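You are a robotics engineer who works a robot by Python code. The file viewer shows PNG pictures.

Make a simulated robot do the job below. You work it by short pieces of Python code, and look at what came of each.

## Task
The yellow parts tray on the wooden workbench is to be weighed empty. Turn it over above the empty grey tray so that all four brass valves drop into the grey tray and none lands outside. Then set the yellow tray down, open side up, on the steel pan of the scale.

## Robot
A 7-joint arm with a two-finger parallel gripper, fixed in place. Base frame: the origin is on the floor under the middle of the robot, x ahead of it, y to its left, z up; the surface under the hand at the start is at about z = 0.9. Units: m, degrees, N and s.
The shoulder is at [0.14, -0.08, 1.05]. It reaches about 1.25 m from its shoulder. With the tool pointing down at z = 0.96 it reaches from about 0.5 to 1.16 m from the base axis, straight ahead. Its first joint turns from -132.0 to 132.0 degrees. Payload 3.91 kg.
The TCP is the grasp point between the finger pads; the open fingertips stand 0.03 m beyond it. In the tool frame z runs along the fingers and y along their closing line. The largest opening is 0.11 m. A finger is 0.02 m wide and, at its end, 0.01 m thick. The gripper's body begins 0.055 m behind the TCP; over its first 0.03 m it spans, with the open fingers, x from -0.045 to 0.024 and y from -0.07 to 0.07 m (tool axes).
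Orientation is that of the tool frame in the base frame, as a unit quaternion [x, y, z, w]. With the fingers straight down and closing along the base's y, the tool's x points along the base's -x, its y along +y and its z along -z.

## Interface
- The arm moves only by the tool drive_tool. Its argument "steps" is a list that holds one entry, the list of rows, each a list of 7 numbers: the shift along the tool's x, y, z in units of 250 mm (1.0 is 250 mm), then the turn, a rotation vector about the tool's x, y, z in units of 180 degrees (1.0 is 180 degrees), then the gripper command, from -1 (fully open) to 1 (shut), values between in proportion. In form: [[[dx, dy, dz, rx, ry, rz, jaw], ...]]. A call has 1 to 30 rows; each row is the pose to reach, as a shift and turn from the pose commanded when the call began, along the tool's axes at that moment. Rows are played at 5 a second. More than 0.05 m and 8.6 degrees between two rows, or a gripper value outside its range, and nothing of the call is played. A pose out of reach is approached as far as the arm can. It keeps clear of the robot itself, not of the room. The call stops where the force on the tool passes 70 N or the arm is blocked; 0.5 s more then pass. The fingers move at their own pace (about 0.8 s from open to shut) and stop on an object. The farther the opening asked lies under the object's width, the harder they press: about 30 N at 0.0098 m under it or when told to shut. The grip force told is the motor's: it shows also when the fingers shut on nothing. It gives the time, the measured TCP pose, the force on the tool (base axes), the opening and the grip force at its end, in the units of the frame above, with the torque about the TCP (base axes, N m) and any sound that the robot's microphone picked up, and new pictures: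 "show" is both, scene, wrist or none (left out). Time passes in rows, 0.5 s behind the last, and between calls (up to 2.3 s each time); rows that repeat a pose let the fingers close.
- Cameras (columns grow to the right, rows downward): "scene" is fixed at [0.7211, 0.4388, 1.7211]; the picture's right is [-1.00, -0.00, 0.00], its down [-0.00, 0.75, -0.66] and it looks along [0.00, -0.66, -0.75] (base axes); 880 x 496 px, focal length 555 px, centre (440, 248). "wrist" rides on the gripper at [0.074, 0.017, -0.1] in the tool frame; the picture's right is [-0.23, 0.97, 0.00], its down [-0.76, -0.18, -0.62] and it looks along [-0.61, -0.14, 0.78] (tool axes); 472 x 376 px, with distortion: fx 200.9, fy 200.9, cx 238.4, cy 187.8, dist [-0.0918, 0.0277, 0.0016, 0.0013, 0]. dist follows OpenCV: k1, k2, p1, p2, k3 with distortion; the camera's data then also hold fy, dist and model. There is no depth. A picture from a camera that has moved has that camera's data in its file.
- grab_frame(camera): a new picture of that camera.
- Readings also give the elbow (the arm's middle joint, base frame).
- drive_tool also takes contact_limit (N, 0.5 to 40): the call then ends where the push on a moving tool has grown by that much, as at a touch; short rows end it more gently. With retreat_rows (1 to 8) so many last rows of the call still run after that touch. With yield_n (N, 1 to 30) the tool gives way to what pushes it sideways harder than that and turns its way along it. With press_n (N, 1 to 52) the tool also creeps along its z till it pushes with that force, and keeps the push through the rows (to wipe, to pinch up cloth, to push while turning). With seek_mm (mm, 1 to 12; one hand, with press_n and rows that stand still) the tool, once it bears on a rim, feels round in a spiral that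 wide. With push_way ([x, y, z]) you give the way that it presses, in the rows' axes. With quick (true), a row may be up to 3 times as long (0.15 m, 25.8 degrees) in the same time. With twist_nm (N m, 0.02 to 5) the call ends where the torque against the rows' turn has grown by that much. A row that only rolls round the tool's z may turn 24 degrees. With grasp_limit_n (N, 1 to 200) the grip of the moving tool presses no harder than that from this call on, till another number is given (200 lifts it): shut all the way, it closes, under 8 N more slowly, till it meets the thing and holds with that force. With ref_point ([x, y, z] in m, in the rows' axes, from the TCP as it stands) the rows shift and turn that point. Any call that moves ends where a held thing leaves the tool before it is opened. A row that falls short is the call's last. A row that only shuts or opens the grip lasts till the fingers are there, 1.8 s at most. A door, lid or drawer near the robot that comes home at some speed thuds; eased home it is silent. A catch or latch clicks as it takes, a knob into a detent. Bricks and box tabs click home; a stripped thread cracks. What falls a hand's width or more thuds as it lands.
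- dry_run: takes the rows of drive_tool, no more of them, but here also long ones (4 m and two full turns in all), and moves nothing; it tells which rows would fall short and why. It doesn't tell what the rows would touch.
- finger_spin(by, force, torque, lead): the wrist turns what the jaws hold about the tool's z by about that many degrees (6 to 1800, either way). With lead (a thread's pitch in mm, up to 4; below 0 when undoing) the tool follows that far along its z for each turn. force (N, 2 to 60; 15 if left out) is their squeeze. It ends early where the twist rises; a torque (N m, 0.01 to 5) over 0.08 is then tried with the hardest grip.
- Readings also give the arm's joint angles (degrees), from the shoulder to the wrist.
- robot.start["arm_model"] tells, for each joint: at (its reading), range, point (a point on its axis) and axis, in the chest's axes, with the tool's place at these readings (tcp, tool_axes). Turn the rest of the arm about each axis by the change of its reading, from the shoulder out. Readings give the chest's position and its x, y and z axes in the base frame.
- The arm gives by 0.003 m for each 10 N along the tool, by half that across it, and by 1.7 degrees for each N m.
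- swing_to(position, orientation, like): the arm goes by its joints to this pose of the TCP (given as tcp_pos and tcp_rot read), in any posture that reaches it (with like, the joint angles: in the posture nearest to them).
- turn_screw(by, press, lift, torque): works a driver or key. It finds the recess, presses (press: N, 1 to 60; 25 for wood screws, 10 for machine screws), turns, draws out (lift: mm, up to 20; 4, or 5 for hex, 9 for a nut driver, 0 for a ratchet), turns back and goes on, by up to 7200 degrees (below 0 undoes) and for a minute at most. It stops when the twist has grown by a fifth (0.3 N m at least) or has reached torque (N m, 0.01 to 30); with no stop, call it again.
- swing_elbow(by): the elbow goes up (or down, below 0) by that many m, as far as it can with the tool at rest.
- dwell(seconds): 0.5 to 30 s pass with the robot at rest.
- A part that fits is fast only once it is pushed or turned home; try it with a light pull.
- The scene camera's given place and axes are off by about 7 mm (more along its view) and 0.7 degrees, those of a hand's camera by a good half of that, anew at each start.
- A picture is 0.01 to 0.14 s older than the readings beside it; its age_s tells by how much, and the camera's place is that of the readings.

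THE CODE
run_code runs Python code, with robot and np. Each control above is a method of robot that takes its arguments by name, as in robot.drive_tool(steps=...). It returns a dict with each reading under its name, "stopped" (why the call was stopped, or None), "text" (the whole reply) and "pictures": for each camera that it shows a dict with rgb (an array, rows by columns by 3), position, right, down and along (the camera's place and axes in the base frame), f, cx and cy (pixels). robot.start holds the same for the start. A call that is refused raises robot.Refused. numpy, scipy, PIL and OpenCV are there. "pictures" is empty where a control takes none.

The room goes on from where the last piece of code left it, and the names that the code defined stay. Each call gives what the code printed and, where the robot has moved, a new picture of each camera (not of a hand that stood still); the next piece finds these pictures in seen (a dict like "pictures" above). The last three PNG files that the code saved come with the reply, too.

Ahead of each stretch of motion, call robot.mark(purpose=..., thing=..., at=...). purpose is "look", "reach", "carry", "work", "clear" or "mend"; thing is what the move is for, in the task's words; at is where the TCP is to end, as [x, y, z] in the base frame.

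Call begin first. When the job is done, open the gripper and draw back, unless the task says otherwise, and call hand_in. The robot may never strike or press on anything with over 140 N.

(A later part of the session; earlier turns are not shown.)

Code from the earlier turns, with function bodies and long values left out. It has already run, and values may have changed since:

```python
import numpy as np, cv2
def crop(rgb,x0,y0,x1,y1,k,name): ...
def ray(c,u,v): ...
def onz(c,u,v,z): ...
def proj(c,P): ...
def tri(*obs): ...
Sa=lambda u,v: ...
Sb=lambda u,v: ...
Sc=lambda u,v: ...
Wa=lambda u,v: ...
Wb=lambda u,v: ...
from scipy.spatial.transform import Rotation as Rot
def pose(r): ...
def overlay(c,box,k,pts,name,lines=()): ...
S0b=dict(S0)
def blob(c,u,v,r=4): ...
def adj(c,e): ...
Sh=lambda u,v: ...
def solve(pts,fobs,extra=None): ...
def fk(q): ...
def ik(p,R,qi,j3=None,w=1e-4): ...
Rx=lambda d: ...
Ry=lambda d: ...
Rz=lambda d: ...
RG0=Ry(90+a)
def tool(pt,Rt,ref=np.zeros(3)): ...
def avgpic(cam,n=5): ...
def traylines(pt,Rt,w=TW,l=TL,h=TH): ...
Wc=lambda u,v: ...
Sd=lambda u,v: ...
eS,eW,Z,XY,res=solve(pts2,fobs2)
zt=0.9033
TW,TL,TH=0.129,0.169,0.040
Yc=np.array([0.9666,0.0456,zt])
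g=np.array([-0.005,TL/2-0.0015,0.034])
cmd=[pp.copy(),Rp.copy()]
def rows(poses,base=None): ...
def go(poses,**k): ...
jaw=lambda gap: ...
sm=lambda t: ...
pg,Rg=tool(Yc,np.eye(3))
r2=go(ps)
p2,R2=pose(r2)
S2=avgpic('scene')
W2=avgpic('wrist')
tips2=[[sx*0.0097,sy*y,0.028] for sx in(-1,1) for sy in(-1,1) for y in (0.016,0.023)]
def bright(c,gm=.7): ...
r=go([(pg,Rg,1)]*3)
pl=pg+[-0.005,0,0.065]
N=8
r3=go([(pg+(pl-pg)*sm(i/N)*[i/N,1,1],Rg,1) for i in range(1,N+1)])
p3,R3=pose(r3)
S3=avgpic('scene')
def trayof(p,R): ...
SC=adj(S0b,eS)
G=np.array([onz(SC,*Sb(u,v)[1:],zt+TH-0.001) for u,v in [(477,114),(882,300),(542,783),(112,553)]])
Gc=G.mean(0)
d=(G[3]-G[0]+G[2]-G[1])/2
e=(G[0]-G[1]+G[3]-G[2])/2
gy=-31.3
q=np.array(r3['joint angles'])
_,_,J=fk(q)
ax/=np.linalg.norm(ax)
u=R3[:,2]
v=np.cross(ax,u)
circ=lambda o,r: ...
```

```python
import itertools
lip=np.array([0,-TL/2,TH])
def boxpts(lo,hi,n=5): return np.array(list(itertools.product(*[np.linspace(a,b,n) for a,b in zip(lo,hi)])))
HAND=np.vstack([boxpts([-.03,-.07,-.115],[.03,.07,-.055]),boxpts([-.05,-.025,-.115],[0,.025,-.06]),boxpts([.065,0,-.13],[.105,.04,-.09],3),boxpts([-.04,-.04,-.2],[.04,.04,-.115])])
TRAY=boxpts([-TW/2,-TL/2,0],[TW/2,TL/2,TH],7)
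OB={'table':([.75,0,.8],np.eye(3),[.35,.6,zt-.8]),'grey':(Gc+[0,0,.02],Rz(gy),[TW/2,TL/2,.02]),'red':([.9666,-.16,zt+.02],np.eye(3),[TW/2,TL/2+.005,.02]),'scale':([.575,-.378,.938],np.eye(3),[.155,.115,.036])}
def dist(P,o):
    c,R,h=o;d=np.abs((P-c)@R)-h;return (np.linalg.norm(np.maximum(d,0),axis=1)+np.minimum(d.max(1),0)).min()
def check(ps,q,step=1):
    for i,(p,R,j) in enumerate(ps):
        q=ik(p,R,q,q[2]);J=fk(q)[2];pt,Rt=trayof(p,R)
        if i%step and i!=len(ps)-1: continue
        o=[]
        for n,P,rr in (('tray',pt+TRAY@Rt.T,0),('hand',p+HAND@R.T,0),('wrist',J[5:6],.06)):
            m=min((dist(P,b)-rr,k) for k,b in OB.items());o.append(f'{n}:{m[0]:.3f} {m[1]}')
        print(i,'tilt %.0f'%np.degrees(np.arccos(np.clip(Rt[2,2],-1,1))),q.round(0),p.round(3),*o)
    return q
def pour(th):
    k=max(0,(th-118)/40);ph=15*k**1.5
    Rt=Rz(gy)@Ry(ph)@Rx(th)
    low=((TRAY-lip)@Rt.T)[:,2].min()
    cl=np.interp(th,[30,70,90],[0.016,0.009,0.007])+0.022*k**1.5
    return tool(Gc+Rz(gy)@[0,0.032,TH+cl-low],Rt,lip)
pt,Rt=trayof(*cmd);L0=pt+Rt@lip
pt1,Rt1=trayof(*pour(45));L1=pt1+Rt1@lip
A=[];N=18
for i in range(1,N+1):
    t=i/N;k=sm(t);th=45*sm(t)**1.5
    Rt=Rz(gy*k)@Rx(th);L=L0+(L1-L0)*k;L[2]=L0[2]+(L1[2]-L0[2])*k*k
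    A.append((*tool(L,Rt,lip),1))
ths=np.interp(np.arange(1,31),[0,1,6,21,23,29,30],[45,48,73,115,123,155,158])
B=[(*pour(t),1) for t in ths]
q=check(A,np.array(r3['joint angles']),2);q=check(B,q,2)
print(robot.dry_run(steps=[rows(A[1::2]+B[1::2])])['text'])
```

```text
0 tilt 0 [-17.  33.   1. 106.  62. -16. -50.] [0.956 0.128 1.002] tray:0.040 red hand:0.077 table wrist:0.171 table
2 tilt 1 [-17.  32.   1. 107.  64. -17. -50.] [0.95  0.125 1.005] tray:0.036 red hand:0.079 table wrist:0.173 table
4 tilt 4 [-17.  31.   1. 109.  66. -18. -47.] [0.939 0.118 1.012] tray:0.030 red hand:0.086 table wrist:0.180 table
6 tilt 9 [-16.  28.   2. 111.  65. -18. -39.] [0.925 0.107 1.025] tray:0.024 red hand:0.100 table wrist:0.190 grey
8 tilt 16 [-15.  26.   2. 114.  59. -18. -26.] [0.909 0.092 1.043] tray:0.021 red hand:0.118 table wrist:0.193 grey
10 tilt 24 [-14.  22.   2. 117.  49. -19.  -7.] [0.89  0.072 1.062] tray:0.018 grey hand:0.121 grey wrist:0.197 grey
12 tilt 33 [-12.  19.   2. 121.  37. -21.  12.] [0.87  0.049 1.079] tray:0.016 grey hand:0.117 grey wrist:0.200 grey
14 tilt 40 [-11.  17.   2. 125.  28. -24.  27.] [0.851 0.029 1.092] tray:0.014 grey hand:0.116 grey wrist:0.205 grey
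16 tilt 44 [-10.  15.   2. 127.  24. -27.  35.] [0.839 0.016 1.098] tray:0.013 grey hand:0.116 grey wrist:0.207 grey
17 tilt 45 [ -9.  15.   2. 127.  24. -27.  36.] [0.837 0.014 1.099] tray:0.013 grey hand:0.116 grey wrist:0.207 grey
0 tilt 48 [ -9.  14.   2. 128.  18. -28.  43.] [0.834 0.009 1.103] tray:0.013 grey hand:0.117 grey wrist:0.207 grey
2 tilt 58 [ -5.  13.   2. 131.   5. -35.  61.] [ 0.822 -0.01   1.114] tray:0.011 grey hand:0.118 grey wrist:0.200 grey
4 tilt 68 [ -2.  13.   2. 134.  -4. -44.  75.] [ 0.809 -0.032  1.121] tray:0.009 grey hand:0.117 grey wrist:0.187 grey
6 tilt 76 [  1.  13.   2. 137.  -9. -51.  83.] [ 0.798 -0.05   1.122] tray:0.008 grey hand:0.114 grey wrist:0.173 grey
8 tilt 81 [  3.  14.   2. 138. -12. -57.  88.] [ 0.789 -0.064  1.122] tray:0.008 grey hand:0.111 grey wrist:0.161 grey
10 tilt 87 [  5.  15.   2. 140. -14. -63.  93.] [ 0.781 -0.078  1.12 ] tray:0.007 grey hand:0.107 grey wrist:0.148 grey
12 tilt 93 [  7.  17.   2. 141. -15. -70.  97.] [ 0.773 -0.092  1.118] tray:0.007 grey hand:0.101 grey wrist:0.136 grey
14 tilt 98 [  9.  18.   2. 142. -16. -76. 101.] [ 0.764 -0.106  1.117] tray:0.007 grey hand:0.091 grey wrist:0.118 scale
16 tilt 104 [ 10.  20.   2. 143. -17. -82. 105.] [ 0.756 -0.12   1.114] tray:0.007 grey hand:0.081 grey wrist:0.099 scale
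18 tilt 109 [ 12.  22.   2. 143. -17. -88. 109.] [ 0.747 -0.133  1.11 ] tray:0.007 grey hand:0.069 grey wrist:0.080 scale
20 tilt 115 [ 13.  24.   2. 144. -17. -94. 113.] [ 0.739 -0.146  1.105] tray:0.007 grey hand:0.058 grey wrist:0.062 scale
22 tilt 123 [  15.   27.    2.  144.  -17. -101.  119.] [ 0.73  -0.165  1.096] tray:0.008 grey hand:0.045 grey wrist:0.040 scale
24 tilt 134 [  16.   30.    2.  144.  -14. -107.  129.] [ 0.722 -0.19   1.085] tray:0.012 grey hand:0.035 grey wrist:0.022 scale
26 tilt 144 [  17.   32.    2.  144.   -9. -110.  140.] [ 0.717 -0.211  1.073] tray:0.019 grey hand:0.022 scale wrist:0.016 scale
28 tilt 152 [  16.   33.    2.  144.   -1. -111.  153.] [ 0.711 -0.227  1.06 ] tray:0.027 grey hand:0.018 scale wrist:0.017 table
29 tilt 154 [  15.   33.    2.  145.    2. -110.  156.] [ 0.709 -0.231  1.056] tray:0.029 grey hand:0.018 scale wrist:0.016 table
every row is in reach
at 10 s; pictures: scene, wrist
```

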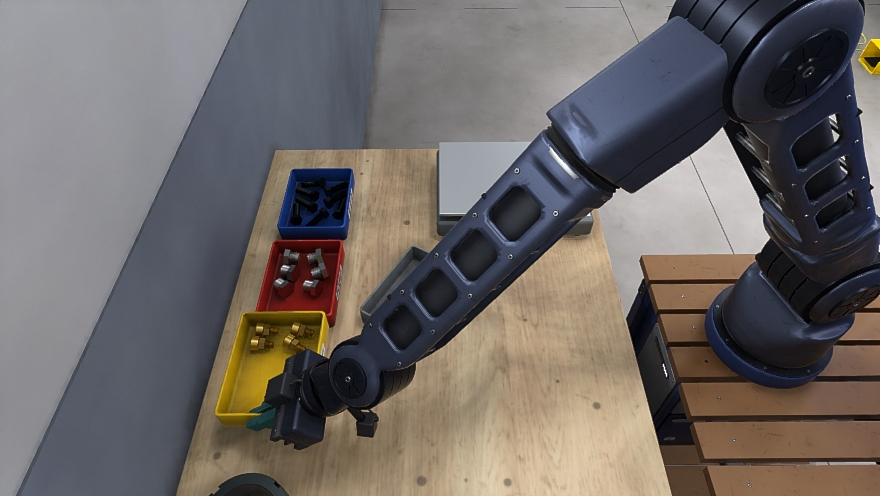

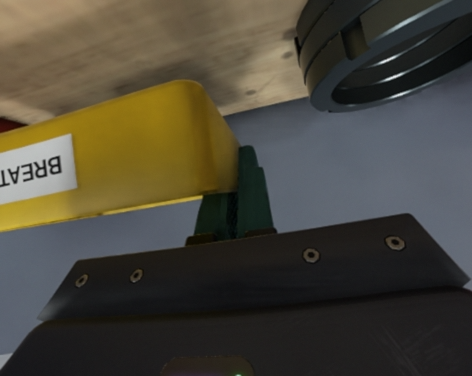

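```python
robot.mark(purpose='carry',thing='yellow parts tray',at=A[-1][0].tolist())
r4=go(A)
p4,R4=pose(r4)
S4=avgpic('scene',3)
overlay(bright(adj(S4,eS)),(290,190,510,390),5,[],'a.png',traylines(*trayof(p4,R4))+traylines(Gc,Rz(gy))[1:2])
print(p4-cmd[0],np.degrees(Rot.from_matrix(R4@cmd[1].T).as_rotvec()))
```

```text
time_s: 13.7
tcp_pos: [0.8369, 0.0137, 1.0993]
tcp_rot: [0.381, 0.764, 0.227, 0.469]
force: [0.6, -0.2, -2.5]
torque: [0.2, -0.08, -0.03]
finger_gap: 0.0034
grip_force: 29.5
joint angles: [11.2, 16.3, 24.5, 127.3, 30.9, -29.4, 24.7]
elbow: [0.3304, -0.0974, 1.5559]
joints allow a turn about the tool's z of: [250.0, -360.0]
chest position: [0.1413, -0.0016, 1.0494]
chest axes: [[1.0, 0.0004, -0.0001], [-0.0004, 1.0, 0.0], [0.0001, 0.0, 1.0]]
[-0.0002 -0.0007  0.0001] [-0.1884  0.1752  0.0378]
at 14 s; pictures: scene, wrist, a.png
```

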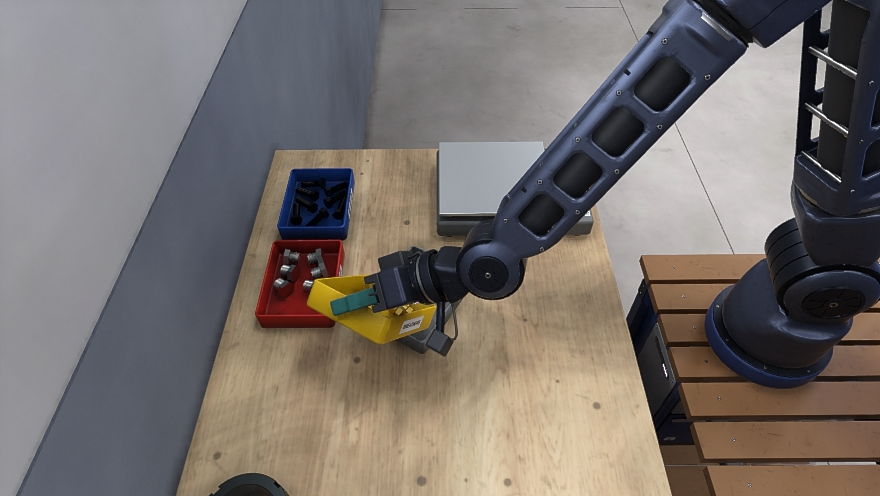

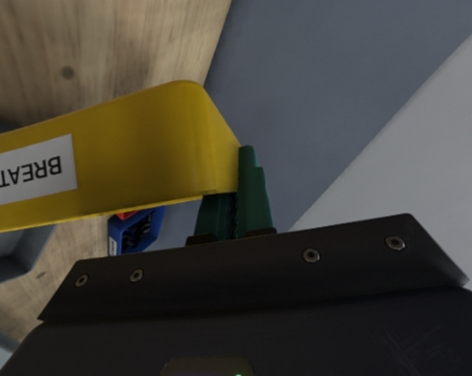

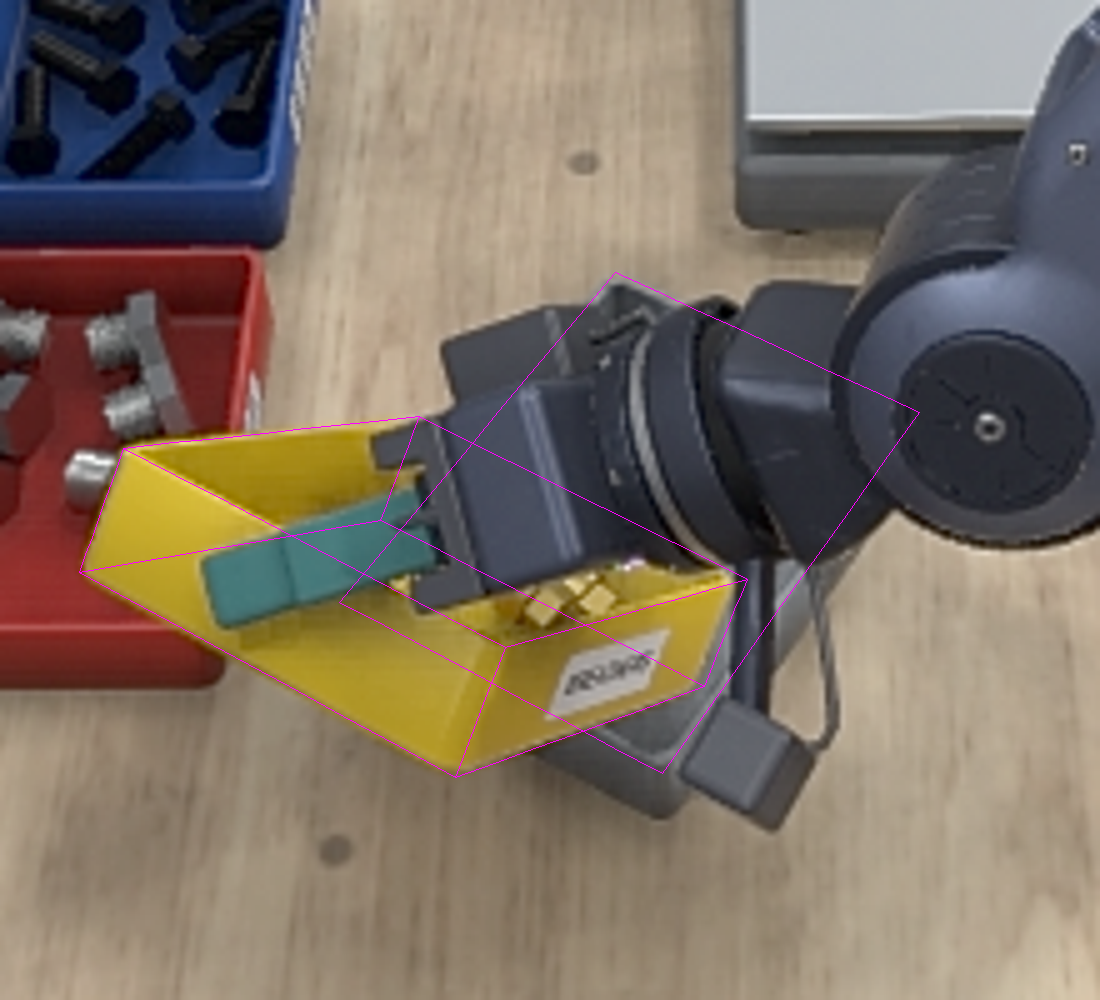

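```python
def pour(th):
    k=max(0,(th-118)/40);ph=15*k**1.5
    Rt=Rz(gy)@Ry(ph)@Rx(th)
    low=((TRAY-lip)@Rt.T)[:,2].min()
    cl=np.interp(th,[30,70,90],[0.016,0.009,0.007])+0.04*k**1.5
    return tool(Gc+Rz(gy)@[0,0.032+0.008*k,TH+cl-low],Rt,lip)
ths=np.interp(np.arange(1,31),[0,1,5,21,23,29,30],[45,48,70,118,125,153,156])
B=[(*pour(t),1) for t in ths]
q=check(B,np.array(r4['joint angles']),4)
d=robot.dry_run(steps=[rows(B)])['text'];print(d)
assert 'every row' in d
robot.mark(purpose='work',thing='yellow parts tray, turned over above the grey tray',at=B[-1][0].tolist())
r5=go(B)
S5=avgpic('scene',3)
overlay(bright(adj(S5,eS)),(330,160,650,380),4,[],'a.png')
```

```text
0 tilt 48 [ 12.  16.  25. 128.  26. -31.  32.] [0.834 0.009 1.103] tray:0.013 grey hand:0.117 grey wrist:0.207 grey
4 tilt 70 [ 20.  14.  25. 135.  -2. -45.  70.] [ 0.806 -0.037  1.121] tray:0.009 grey hand:0.116 grey wrist:0.183 grey
8 tilt 82 [ 24.  16.  25. 138. -10. -57.  82.] [ 0.789 -0.065  1.122] tray:0.008 grey hand:0.111 grey wrist:0.160 grey
12 tilt 94 [ 28.  18.  25. 141. -15. -69.  91.] [ 0.77  -0.095  1.118] tray:0.007 grey hand:0.098 grey wrist:0.132 scale
16 tilt 106 [ 32.  22.  25. 143. -18. -81.  99.] [ 0.752 -0.125  1.113] tray:0.007 grey hand:0.076 grey wrist:0.091 scale
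20 tilt 118 [ 35.  27.  25. 144. -20. -94. 105.] [ 0.735 -0.153  1.101] tray:0.007 grey hand:0.052 grey wrist:0.053 scale
24 tilt 134 [  37.   32.   25.  144.  -19. -103.  118.] [ 0.724 -0.188  1.089] tray:0.017 grey hand:0.037 grey wrist:0.026 scale
28 tilt 151 [  36.   34.   25.  144.   -8. -108.  137.] [ 0.716 -0.219  1.077] tray:0.040 grey hand:0.032 scale wrist:0.029 scale
29 tilt 152 [  36.   34.   25.  144.   -6. -108.  141.] [ 0.714 -0.222  1.075] tray:0.044 grey hand:0.033 scale wrist:0.032 scale
every row is in reach
time_s: 20.4
tcp_pos: [0.7143, -0.2223, 1.0749]
tcp_rot: [0.552, 0.052, 0.781, 0.285]
force: [0.1, 0.3, -0.6]
torque: [-0.09, 0.04, -0.01]
finger_gap: 0.0034
grip_force: 30.0
joint angles: [58.9, 44.7, 50.2, 144.3, -15.5, -103.6, 121.2]
elbow: [0.3764, -0.4034, 1.4156]
joints allow a turn about the tool's z of: [120.0, -360.0]
chest position: [0.1413, -0.0016, 1.0494]
chest axes: [[1.0, 0.0004, -0.0001], [-0.0004, 1.0, 0.0001], [0.0001, -0.0001, 1.0]]
at 20 s; pictures: scene, wrist, a.png
```

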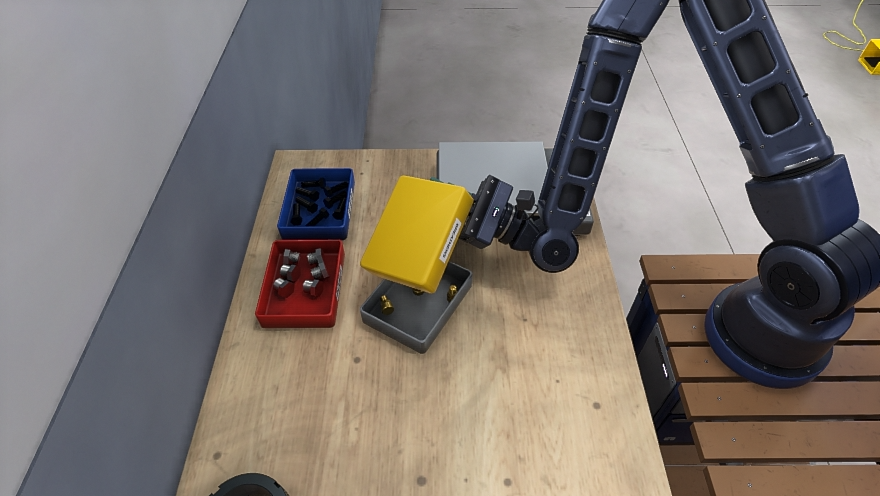

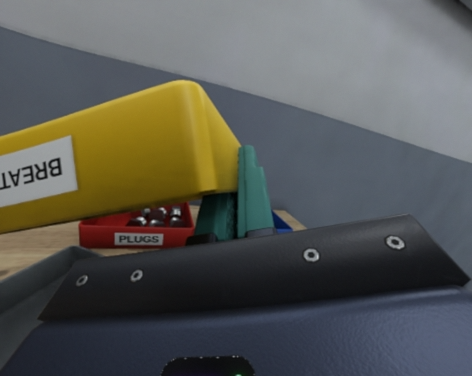

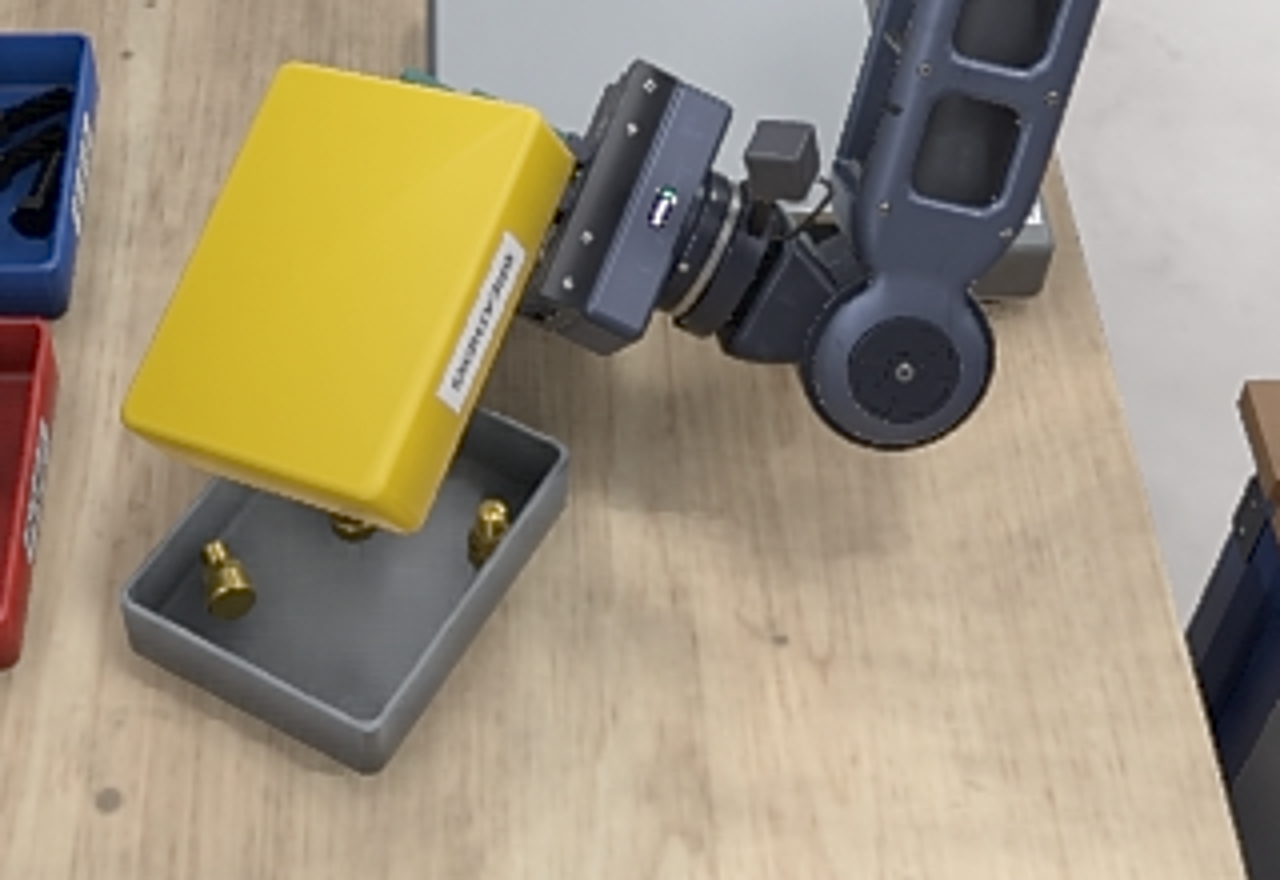

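```python
Pc=np.array([0.6136,-0.3785,0.9728]);py=-90
pe,Re=tool(Pc+[0,0,0.012],Rz(py));ps0,Rs0=cmd
def trap(t,a=0.2):
    v=1/(1-a)
    return v*t*t/(2*a) if t<a else (1-v*(1-t)**2/(2*a) if t>1-a else v*(t-a/2))
def mk(mode,N=27):
    C=[];e0=Rot.from_matrix(Rs0@RG0.T).as_euler('ZYX',degrees=True);rv=Rot.from_matrix(Re@Rs0.T).as_rotvec()
    for i in range(1,N+1):
        t=i/N;k=trap(min(1,t*N/(N-2)),0.15);m=trap(t,0.12)
        R=Rot.from_rotvec(rv*k).as_matrix()@Rs0 if mode=='geo' else Rot.from_euler('ZYX',e0+(np.array([py,0,0])-e0)*k,degrees=True).as_matrix()@RG0
        p=ps0+(pe-ps0)*k;p[2]=ps0[2]+(pe[2]-ps0[2])*m+0.125*np.sin(np.pi*m)
        C.append((p,R,1))
    return C
for mode in ('geo','eul'):
    C=mk(mode);print(mode,max(np.degrees(Rot.from_matrix(C[i+1][1]@C[i][1].T).magnitude()) for i in range(len(C)-1)))
    check(C,np.array(r5['joint angles']),2)
    print(robot.dry_run(steps=[rows(C)])['text'])
```

```text
geo 7.175487907330293
0 tilt 152 [  59.   44.   50.  145.  -15. -103.  121.] [ 0.714 -0.223  1.078] tray:0.044 grey hand:0.034 scale wrist:0.032 scale
2 tilt 144 [ 61.  36.  50. 146. -11. -94. 122.] [ 0.713 -0.23   1.095] tray:0.041 grey hand:0.055 scale wrist:0.038 scale
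4 tilt 130 [ 64.  23.  50. 146.  -7. -76. 123.] [ 0.712 -0.244  1.121] tray:0.037 grey hand:0.085 scale wrist:0.077 scale
6 tilt 116 [ 68.  12.  50. 144.  -8. -56. 124.] [ 0.71  -0.258  1.144] tray:0.037 grey hand:0.108 scale wrist:0.131 scale
8 tilt 101 [ 71.   4.  50. 141. -12. -38. 124.] [ 0.708 -0.273  1.161] tray:0.030 scale hand:0.129 scale wrist:0.183 scale
10 tilt 87 [ 72.  -1.  50. 137. -15. -22. 121.] [ 0.707 -0.287  1.171] tray:0.017 scale hand:0.152 scale wrist:0.226 scale
12 tilt 73 [ 72.  -1.  50. 133.  -1.  -8.  98.] [ 0.705 -0.301  1.173] tray:0.018 scale hand:0.170 scale wrist:0.256 scale
14 tilt 58 [ 70.   1.  50. 130. 107. -10. -19.] [ 0.703 -0.316  1.166] tray:0.022 scale hand:0.175 scale wrist:0.271 scale
16 tilt 44 [ 66.   5.  50. 127. 114. -25. -35.] [ 0.702 -0.33   1.151] tray:0.028 scale hand:0.166 scale wrist:0.269 scale
18 tilt 30 [ 62.  11.  50. 124. 110. -40. -40.] [ 0.7   -0.344  1.127] tray:0.035 scale hand:0.150 scale wrist:0.250 scale
20 tilt 15 [ 59.  18.  50. 123. 105. -55. -43.] [ 0.698 -0.358  1.098] tray:0.044 scale hand:0.128 scale wrist:0.215 scale
22 tilt 4 [ 56.  25.  50. 122.  99. -67. -45.] [ 0.697 -0.37   1.063] tray:0.043 scale hand:0.078 scale wrist:0.171 scale
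24 tilt 0 [ 55.  30.  50. 122.  95. -72. -43.] [ 0.697 -0.374  1.03 ] tray:0.022 scale hand:0.043 scale wrist:0.134 scale
26 tilt 0 [ 55.  32.  50. 122.  94. -72. -42.] [ 0.697 -0.374  1.019] tray:0.011 scale hand:0.034 scale wrist:0.123 scale
every row is in reach
eul 7.7926401086258235
0 tilt 152 [  59.   44.   50.  144.  -15. -104.  121.] [ 0.714 -0.223  1.078] tray:0.044 grey hand:0.034 scale wrist:0.031 scale
2 tilt 145 [ 61.  39.  50. 145. -14. -98. 117.] [ 0.713 -0.23   1.095] tray:0.043 grey hand:0.045 scale wrist:0.029 scale
4 tilt 132 [ 64.  30.  50. 145. -12. -88. 112.] [ 0.712 -0.244  1.121] tray:0.043 grey hand:0.062 scale wrist:0.047 scale
6 tilt 118 [ 66.  21.  50. 145. -10. -76. 106.] [ 0.71  -0.258  1.144] tray:0.044 grey hand:0.083 scale wrist:0.084 scale
8 tilt 104 [ 69.  13.  50. 144.  -8. -63. 100.] [ 0.708 -0.273  1.161] tray:0.025 scale hand:0.109 scale wrist:0.125 scale
10 tilt 89 [ 70.   6.  50. 142.  -4. -49.  92.] [ 0.707 -0.287  1.171] tray:0.022 scale hand:0.132 scale wrist:0.164 scale
12 tilt 74 [ 70.   3.  50. 140.   4. -36.  77.] [ 0.705 -0.301  1.173] tray:0.022 scale hand:0.143 scale wrist:0.195 scale
14 tilt 60 [ 69.   2.  50. 137.  26. -27.  49.] [ 0.703 -0.316  1.166] tray:0.025 scale hand:0.144 scale wrist:0.216 scale
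16 tilt 45 [ 66.   5.  50. 134.  60. -28.   8.] [ 0.702 -0.33   1.151] tray:0.030 scale hand:0.140 scale wrist:0.225 scale
18 tilt 30 [ 62.  10.  50. 130.  83. -39. -20.] [ 0.7   -0.344  1.127] tray:0.036 scale hand:0.132 scale wrist:0.220 scale
20 tilt 16 [ 58.  17.  50. 126.  93. -54. -36.] [ 0.698 -0.358  1.098] tray:0.044 scale hand:0.113 scale wrist:0.200 scale
22 tilt 4 [ 56.  25.  50. 123.  97. -67. -43.] [ 0.697 -0.37   1.063] tray:0.043 scale hand:0.074 scale wrist:0.167 scale
24 tilt 0 [ 55.  30.  50. 122.  95. -72. -43.] [ 0.697 -0.374  1.03 ] tray:0.022 scale hand:0.043 scale wrist:0.134 scale
26 tilt 0 [ 55.  32.  50. 122.  94. -72. -42.] [ 0.697 -0.374  1.019] tray:0.011 scale hand:0.034 scale wrist:0.123 scale
every row is in reach
at 20 s; pictures: scene, wrist
```

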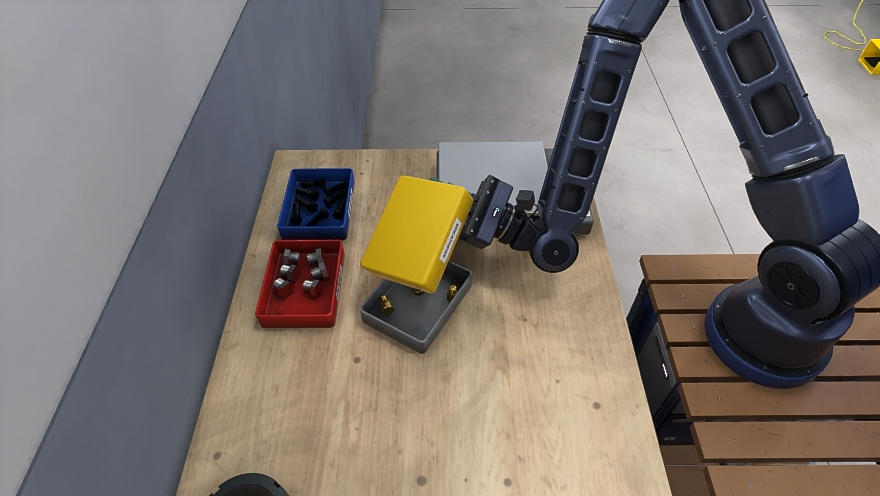

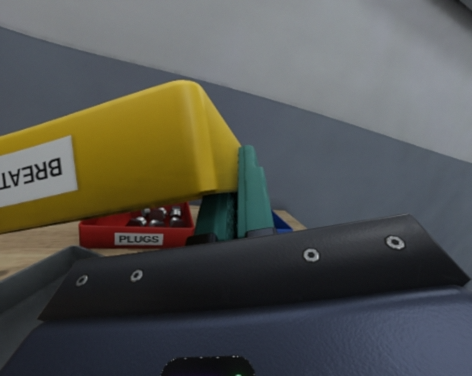

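```python
C=[(p+[0,0,0.01*np.sin(np.pi*(i+1)/27)],R,j) for i,(p,R,j) in enumerate(mk('eul'))]
pf,Rf=tool(Pc,Rz(py))
robot.mark(purpose='carry',thing='yellow parts tray, to the steel pan of the scale',at=pf.tolist())
r6=go(C)
p6,R6=pose(r6)
S6=avgpic('scene',3);W6=avgpic('wrist',3)
pan=traylines(Pc,np.eye(3),0.217,0.206,0)[:1]
overlay(bright(adj(S6,eS)),(340,110,620,370),4,[],'a.png',traylines(*trayof(p6,R6))+pan)
overlay(bright(adj(W6,eW)),(0,0,472,280),3,[],'b.png',traylines(*trayof(p6,R6))+pan)
```

```text
time_s: 26.4
tcp_pos: [0.6965, -0.3731, 1.0186]
tcp_rot: [0.64, 0.642, -0.297, 0.299]
force: [0.5, 0.2, -1.3]
torque: [0.02, -0.1, 0.0]
finger_gap: 0.0034
grip_force: 30.3
joint angles: [44.9, 26.9, 37.0, 122.4, 97.7, -64.9, -42.6]
elbow: [0.3557, -0.2568, 1.5159]
joints allow a turn about the tool's z of: [210.0, -130.0]
chest position: [0.1413, -0.0016, 1.0494]
chest axes: [[1.0, 0.0003, -0.0001], [-0.0003, 1.0, 0.0001], [0.0001, -0.0001, 1.0]]
at 26 s; pictures: scene, wrist, a.png, b.png
```

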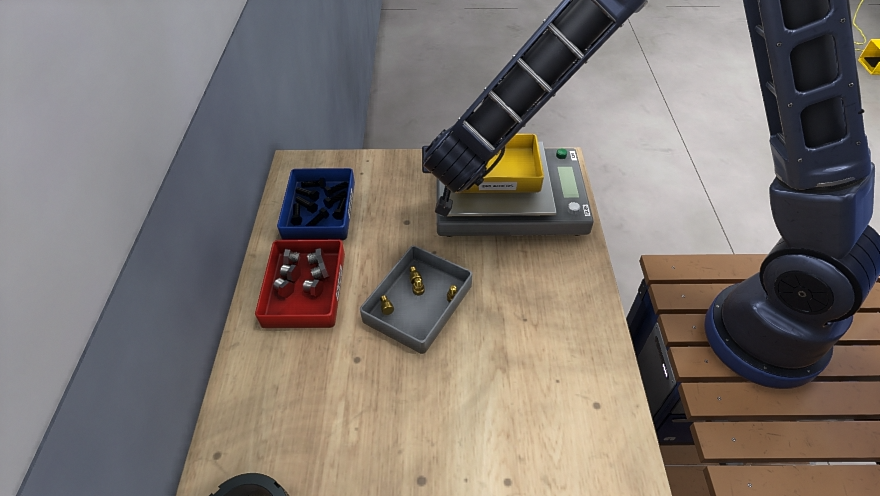

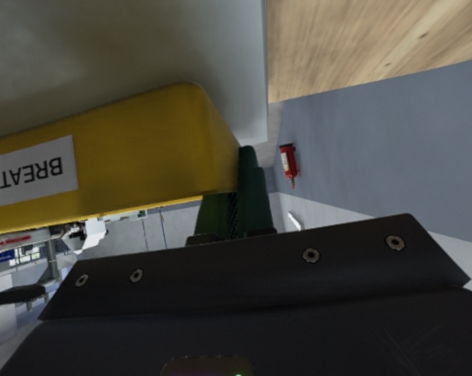

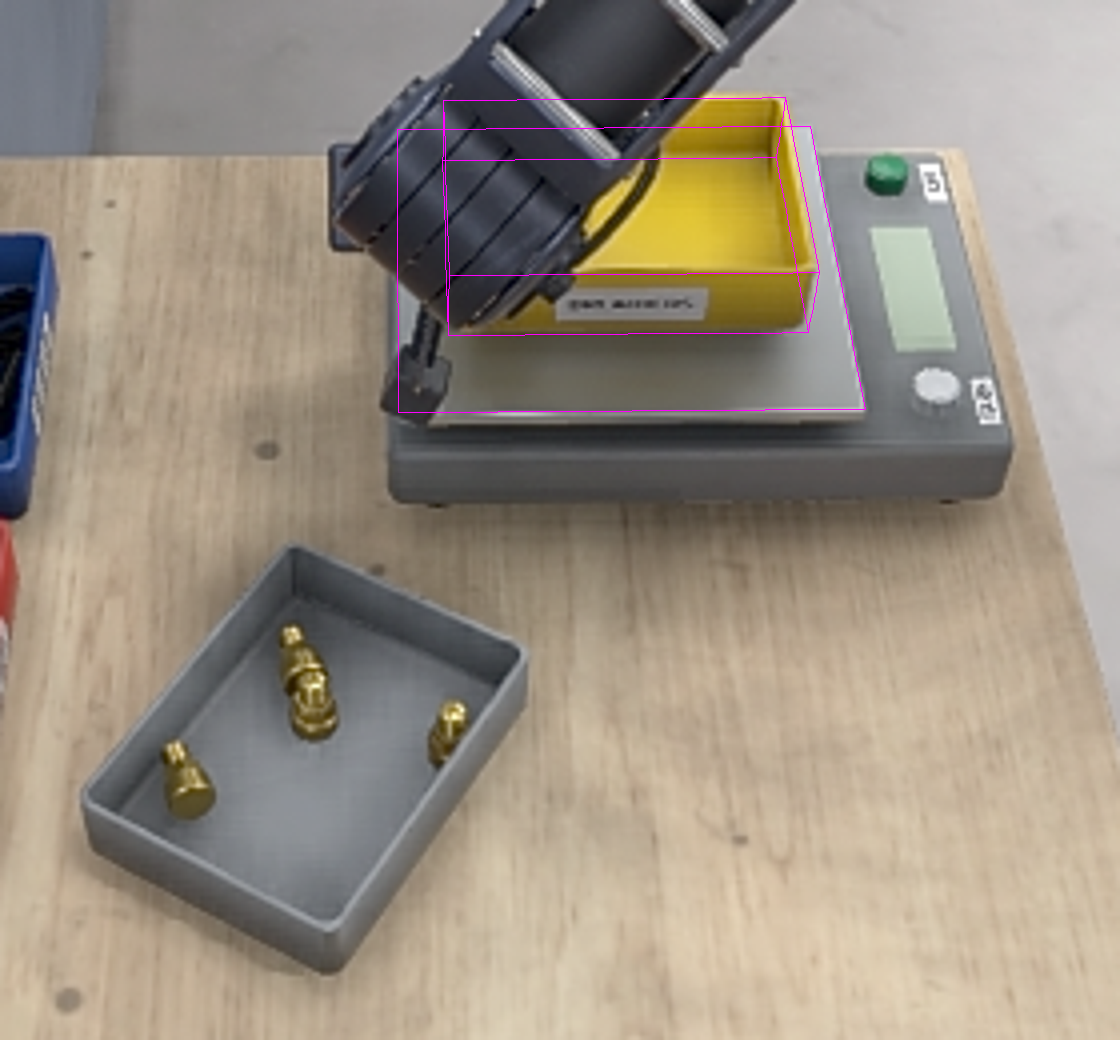

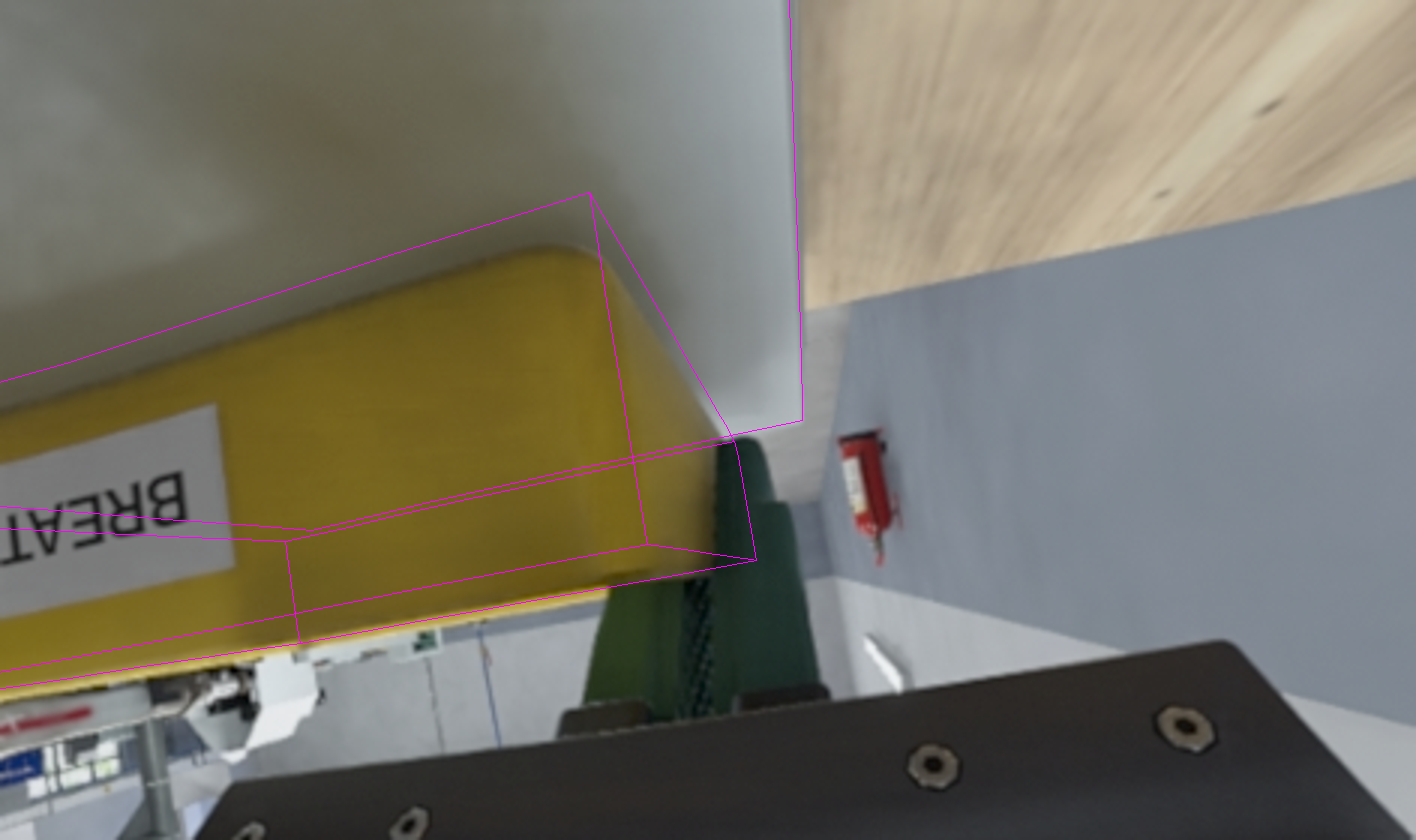

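```python
pa=cmd[0].copy()
r7=go([(pa-[0,0,d],Rf,1) for d in (0.003,0.006,0.0085,0.0105,0.012,0.013,0.014)],contact_limit=3)
```

```text
time_s: 28.5
tcp_pos: [0.696, -0.3749, 1.0065]
tcp_rot: [0.64, 0.641, -0.3, 0.299]
force: [-1.0, 0.3, -0.3]
torque: [-0.04, 0.0, -0.03]
finger_gap: 0.0034
grip_force: 29.2
joint angles: [44.3, 28.0, 36.3, 122.4, 96.7, -65.0, -41.4]
elbow: [0.3635, -0.2609, 1.5107]
joints allow a turn about the tool's z of: [210.0, -130.0]
chest position: [0.1413, -0.0016, 1.0494]
chest axes: [[1.0, 0.0003, -0.0001], [-0.0003, 1.0, 0.0001], [0.0001, -0.0001, 1.0]]
stopped in row 7: the force on the tool changed by as much as was asked; the commanded pose now lies on the row's line, as far along as the tool got
at 29 s; pictures: scene, wrist
```

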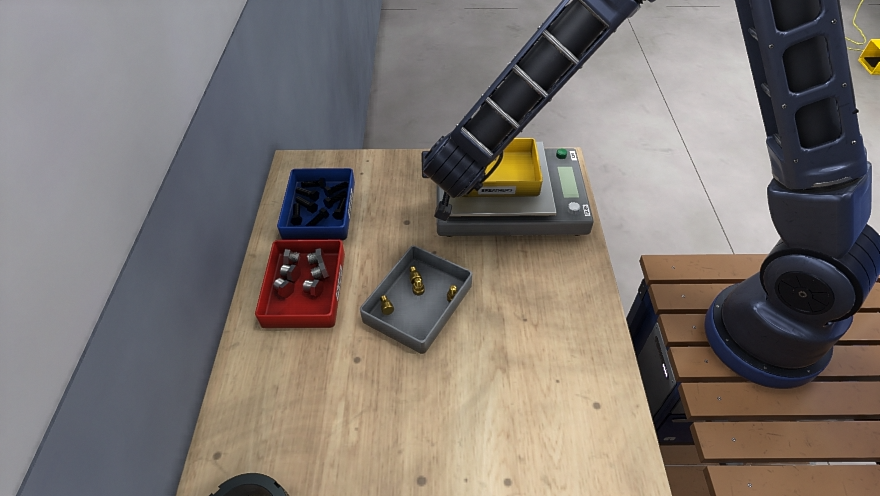

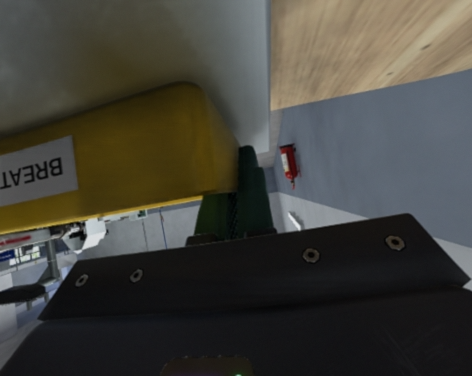

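```python
pa=cmd[0].copy();Ra=cmd[1].copy()
off=np.array([0.06,0.06,0.14])
robot.mark(purpose='clear',thing='yellow parts tray',at=(pa+off).tolist())
r=go([(pa,Ra,jaw(0.035))]*2)
assert r['finger_gap']>0.025
N=9
r8=go([(pa+off*[sm(i/N)**3,sm(i/N),sm(i/N)],Ra,jaw(min(0.11,0.035+0.015*i))) for i in range(1,N+1)])
S8=avgpic('scene',3)
overlay(bright(adj(S8,eS)),(240,100,620,370),3,[],'a.png',traylines(Gc,Rz(gy))[1:2])
```

```text
time_s: 29.5
tcp_pos: [0.6961, -0.375, 1.0062]
tcp_rot: [0.64, 0.641, -0.3, 0.299]
force: [-0.1, -0.8, -0.7]
mean force: [0.14, -0.04, -0.1]
torque: [0.0, 0.02, 0.01]
finger_gap: 0.0344
grip_force: 0.0
joint angles: [44.3, 28.1, 36.3, 122.4, 96.7, -65.0, -41.4]
elbow: [0.3635, -0.2609, 1.5107]
joints allow a turn about the tool's z of: [210.0, -130.0]
chest position: [0.1413, -0.0016, 1.0494]
chest axes: [[1.0, 0.0003, -0.0001], [-0.0003, 1.0, 0.0001], [0.0001, -0.0001, 1.0]]
time_s: 31.8
tcp_pos: [0.7555, -0.3147, 1.1462]
tcp_rot: [0.64, 0.642, -0.299, 0.297]
force: [-0.3, 0.0, -0.3]
torque: [-0.01, -0.01, -0.02]
finger_gap: 0.1099
grip_force: 0.1
joint angles: [41.3, 21.5, 41.4, 111.3, 110.2, -73.1, -56.5]
elbow: [0.3323, -0.2076, 1.5416]
joints allow a turn about the tool's z of: [230.0, -120.0]
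chest position: [0.1413, -0.0016, 1.0494]
chest axes: [[1.0, 0.0003, -0.0001], [-0.0003, 1.0, 0.0001], [0.0001, -0.0001, 1.0]]
at 32 s; pictures: scene, wrist, a.png
```

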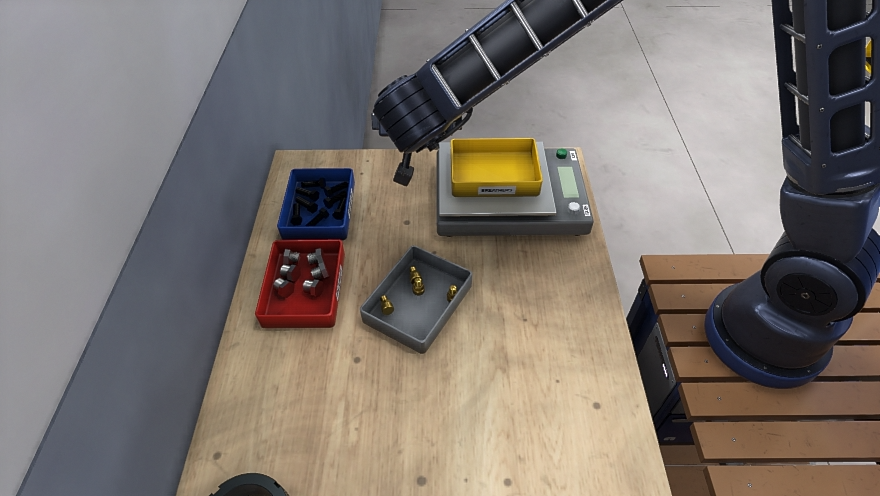

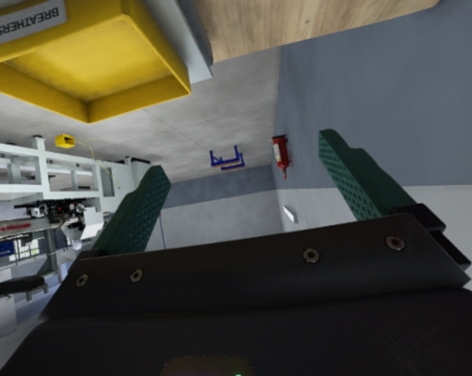

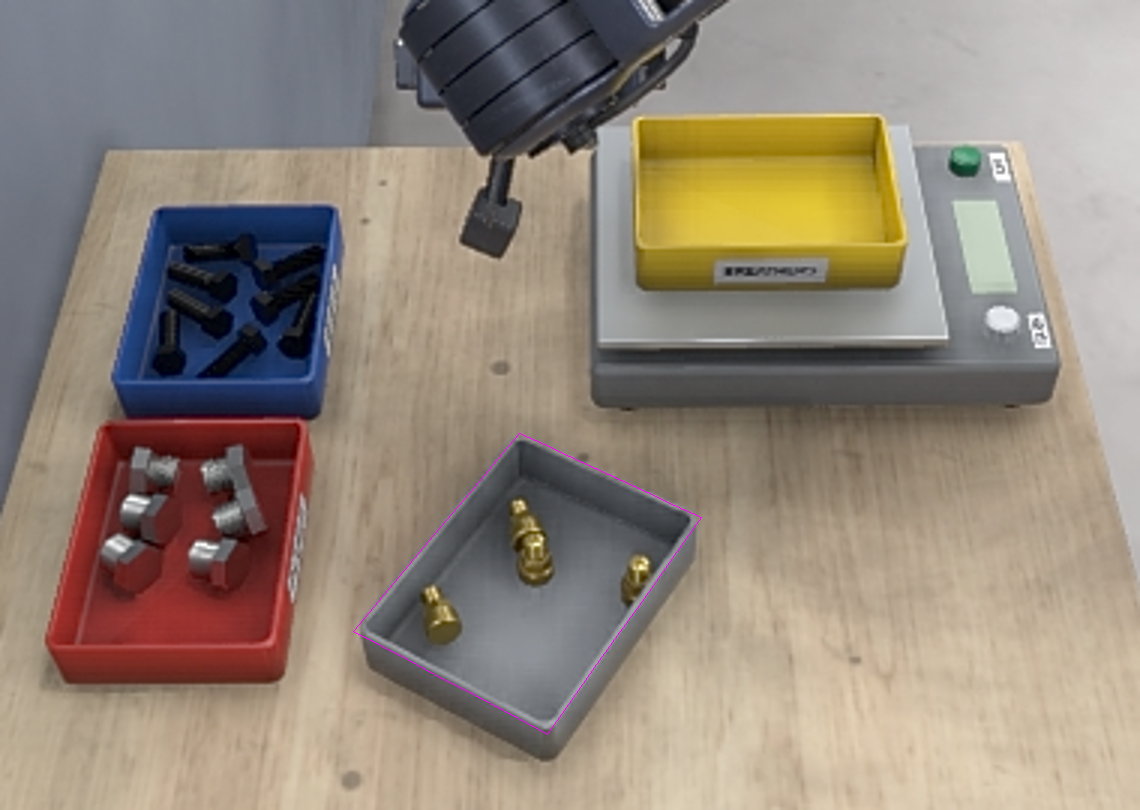

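Request:
hand_in()

```text
Handed in.
```

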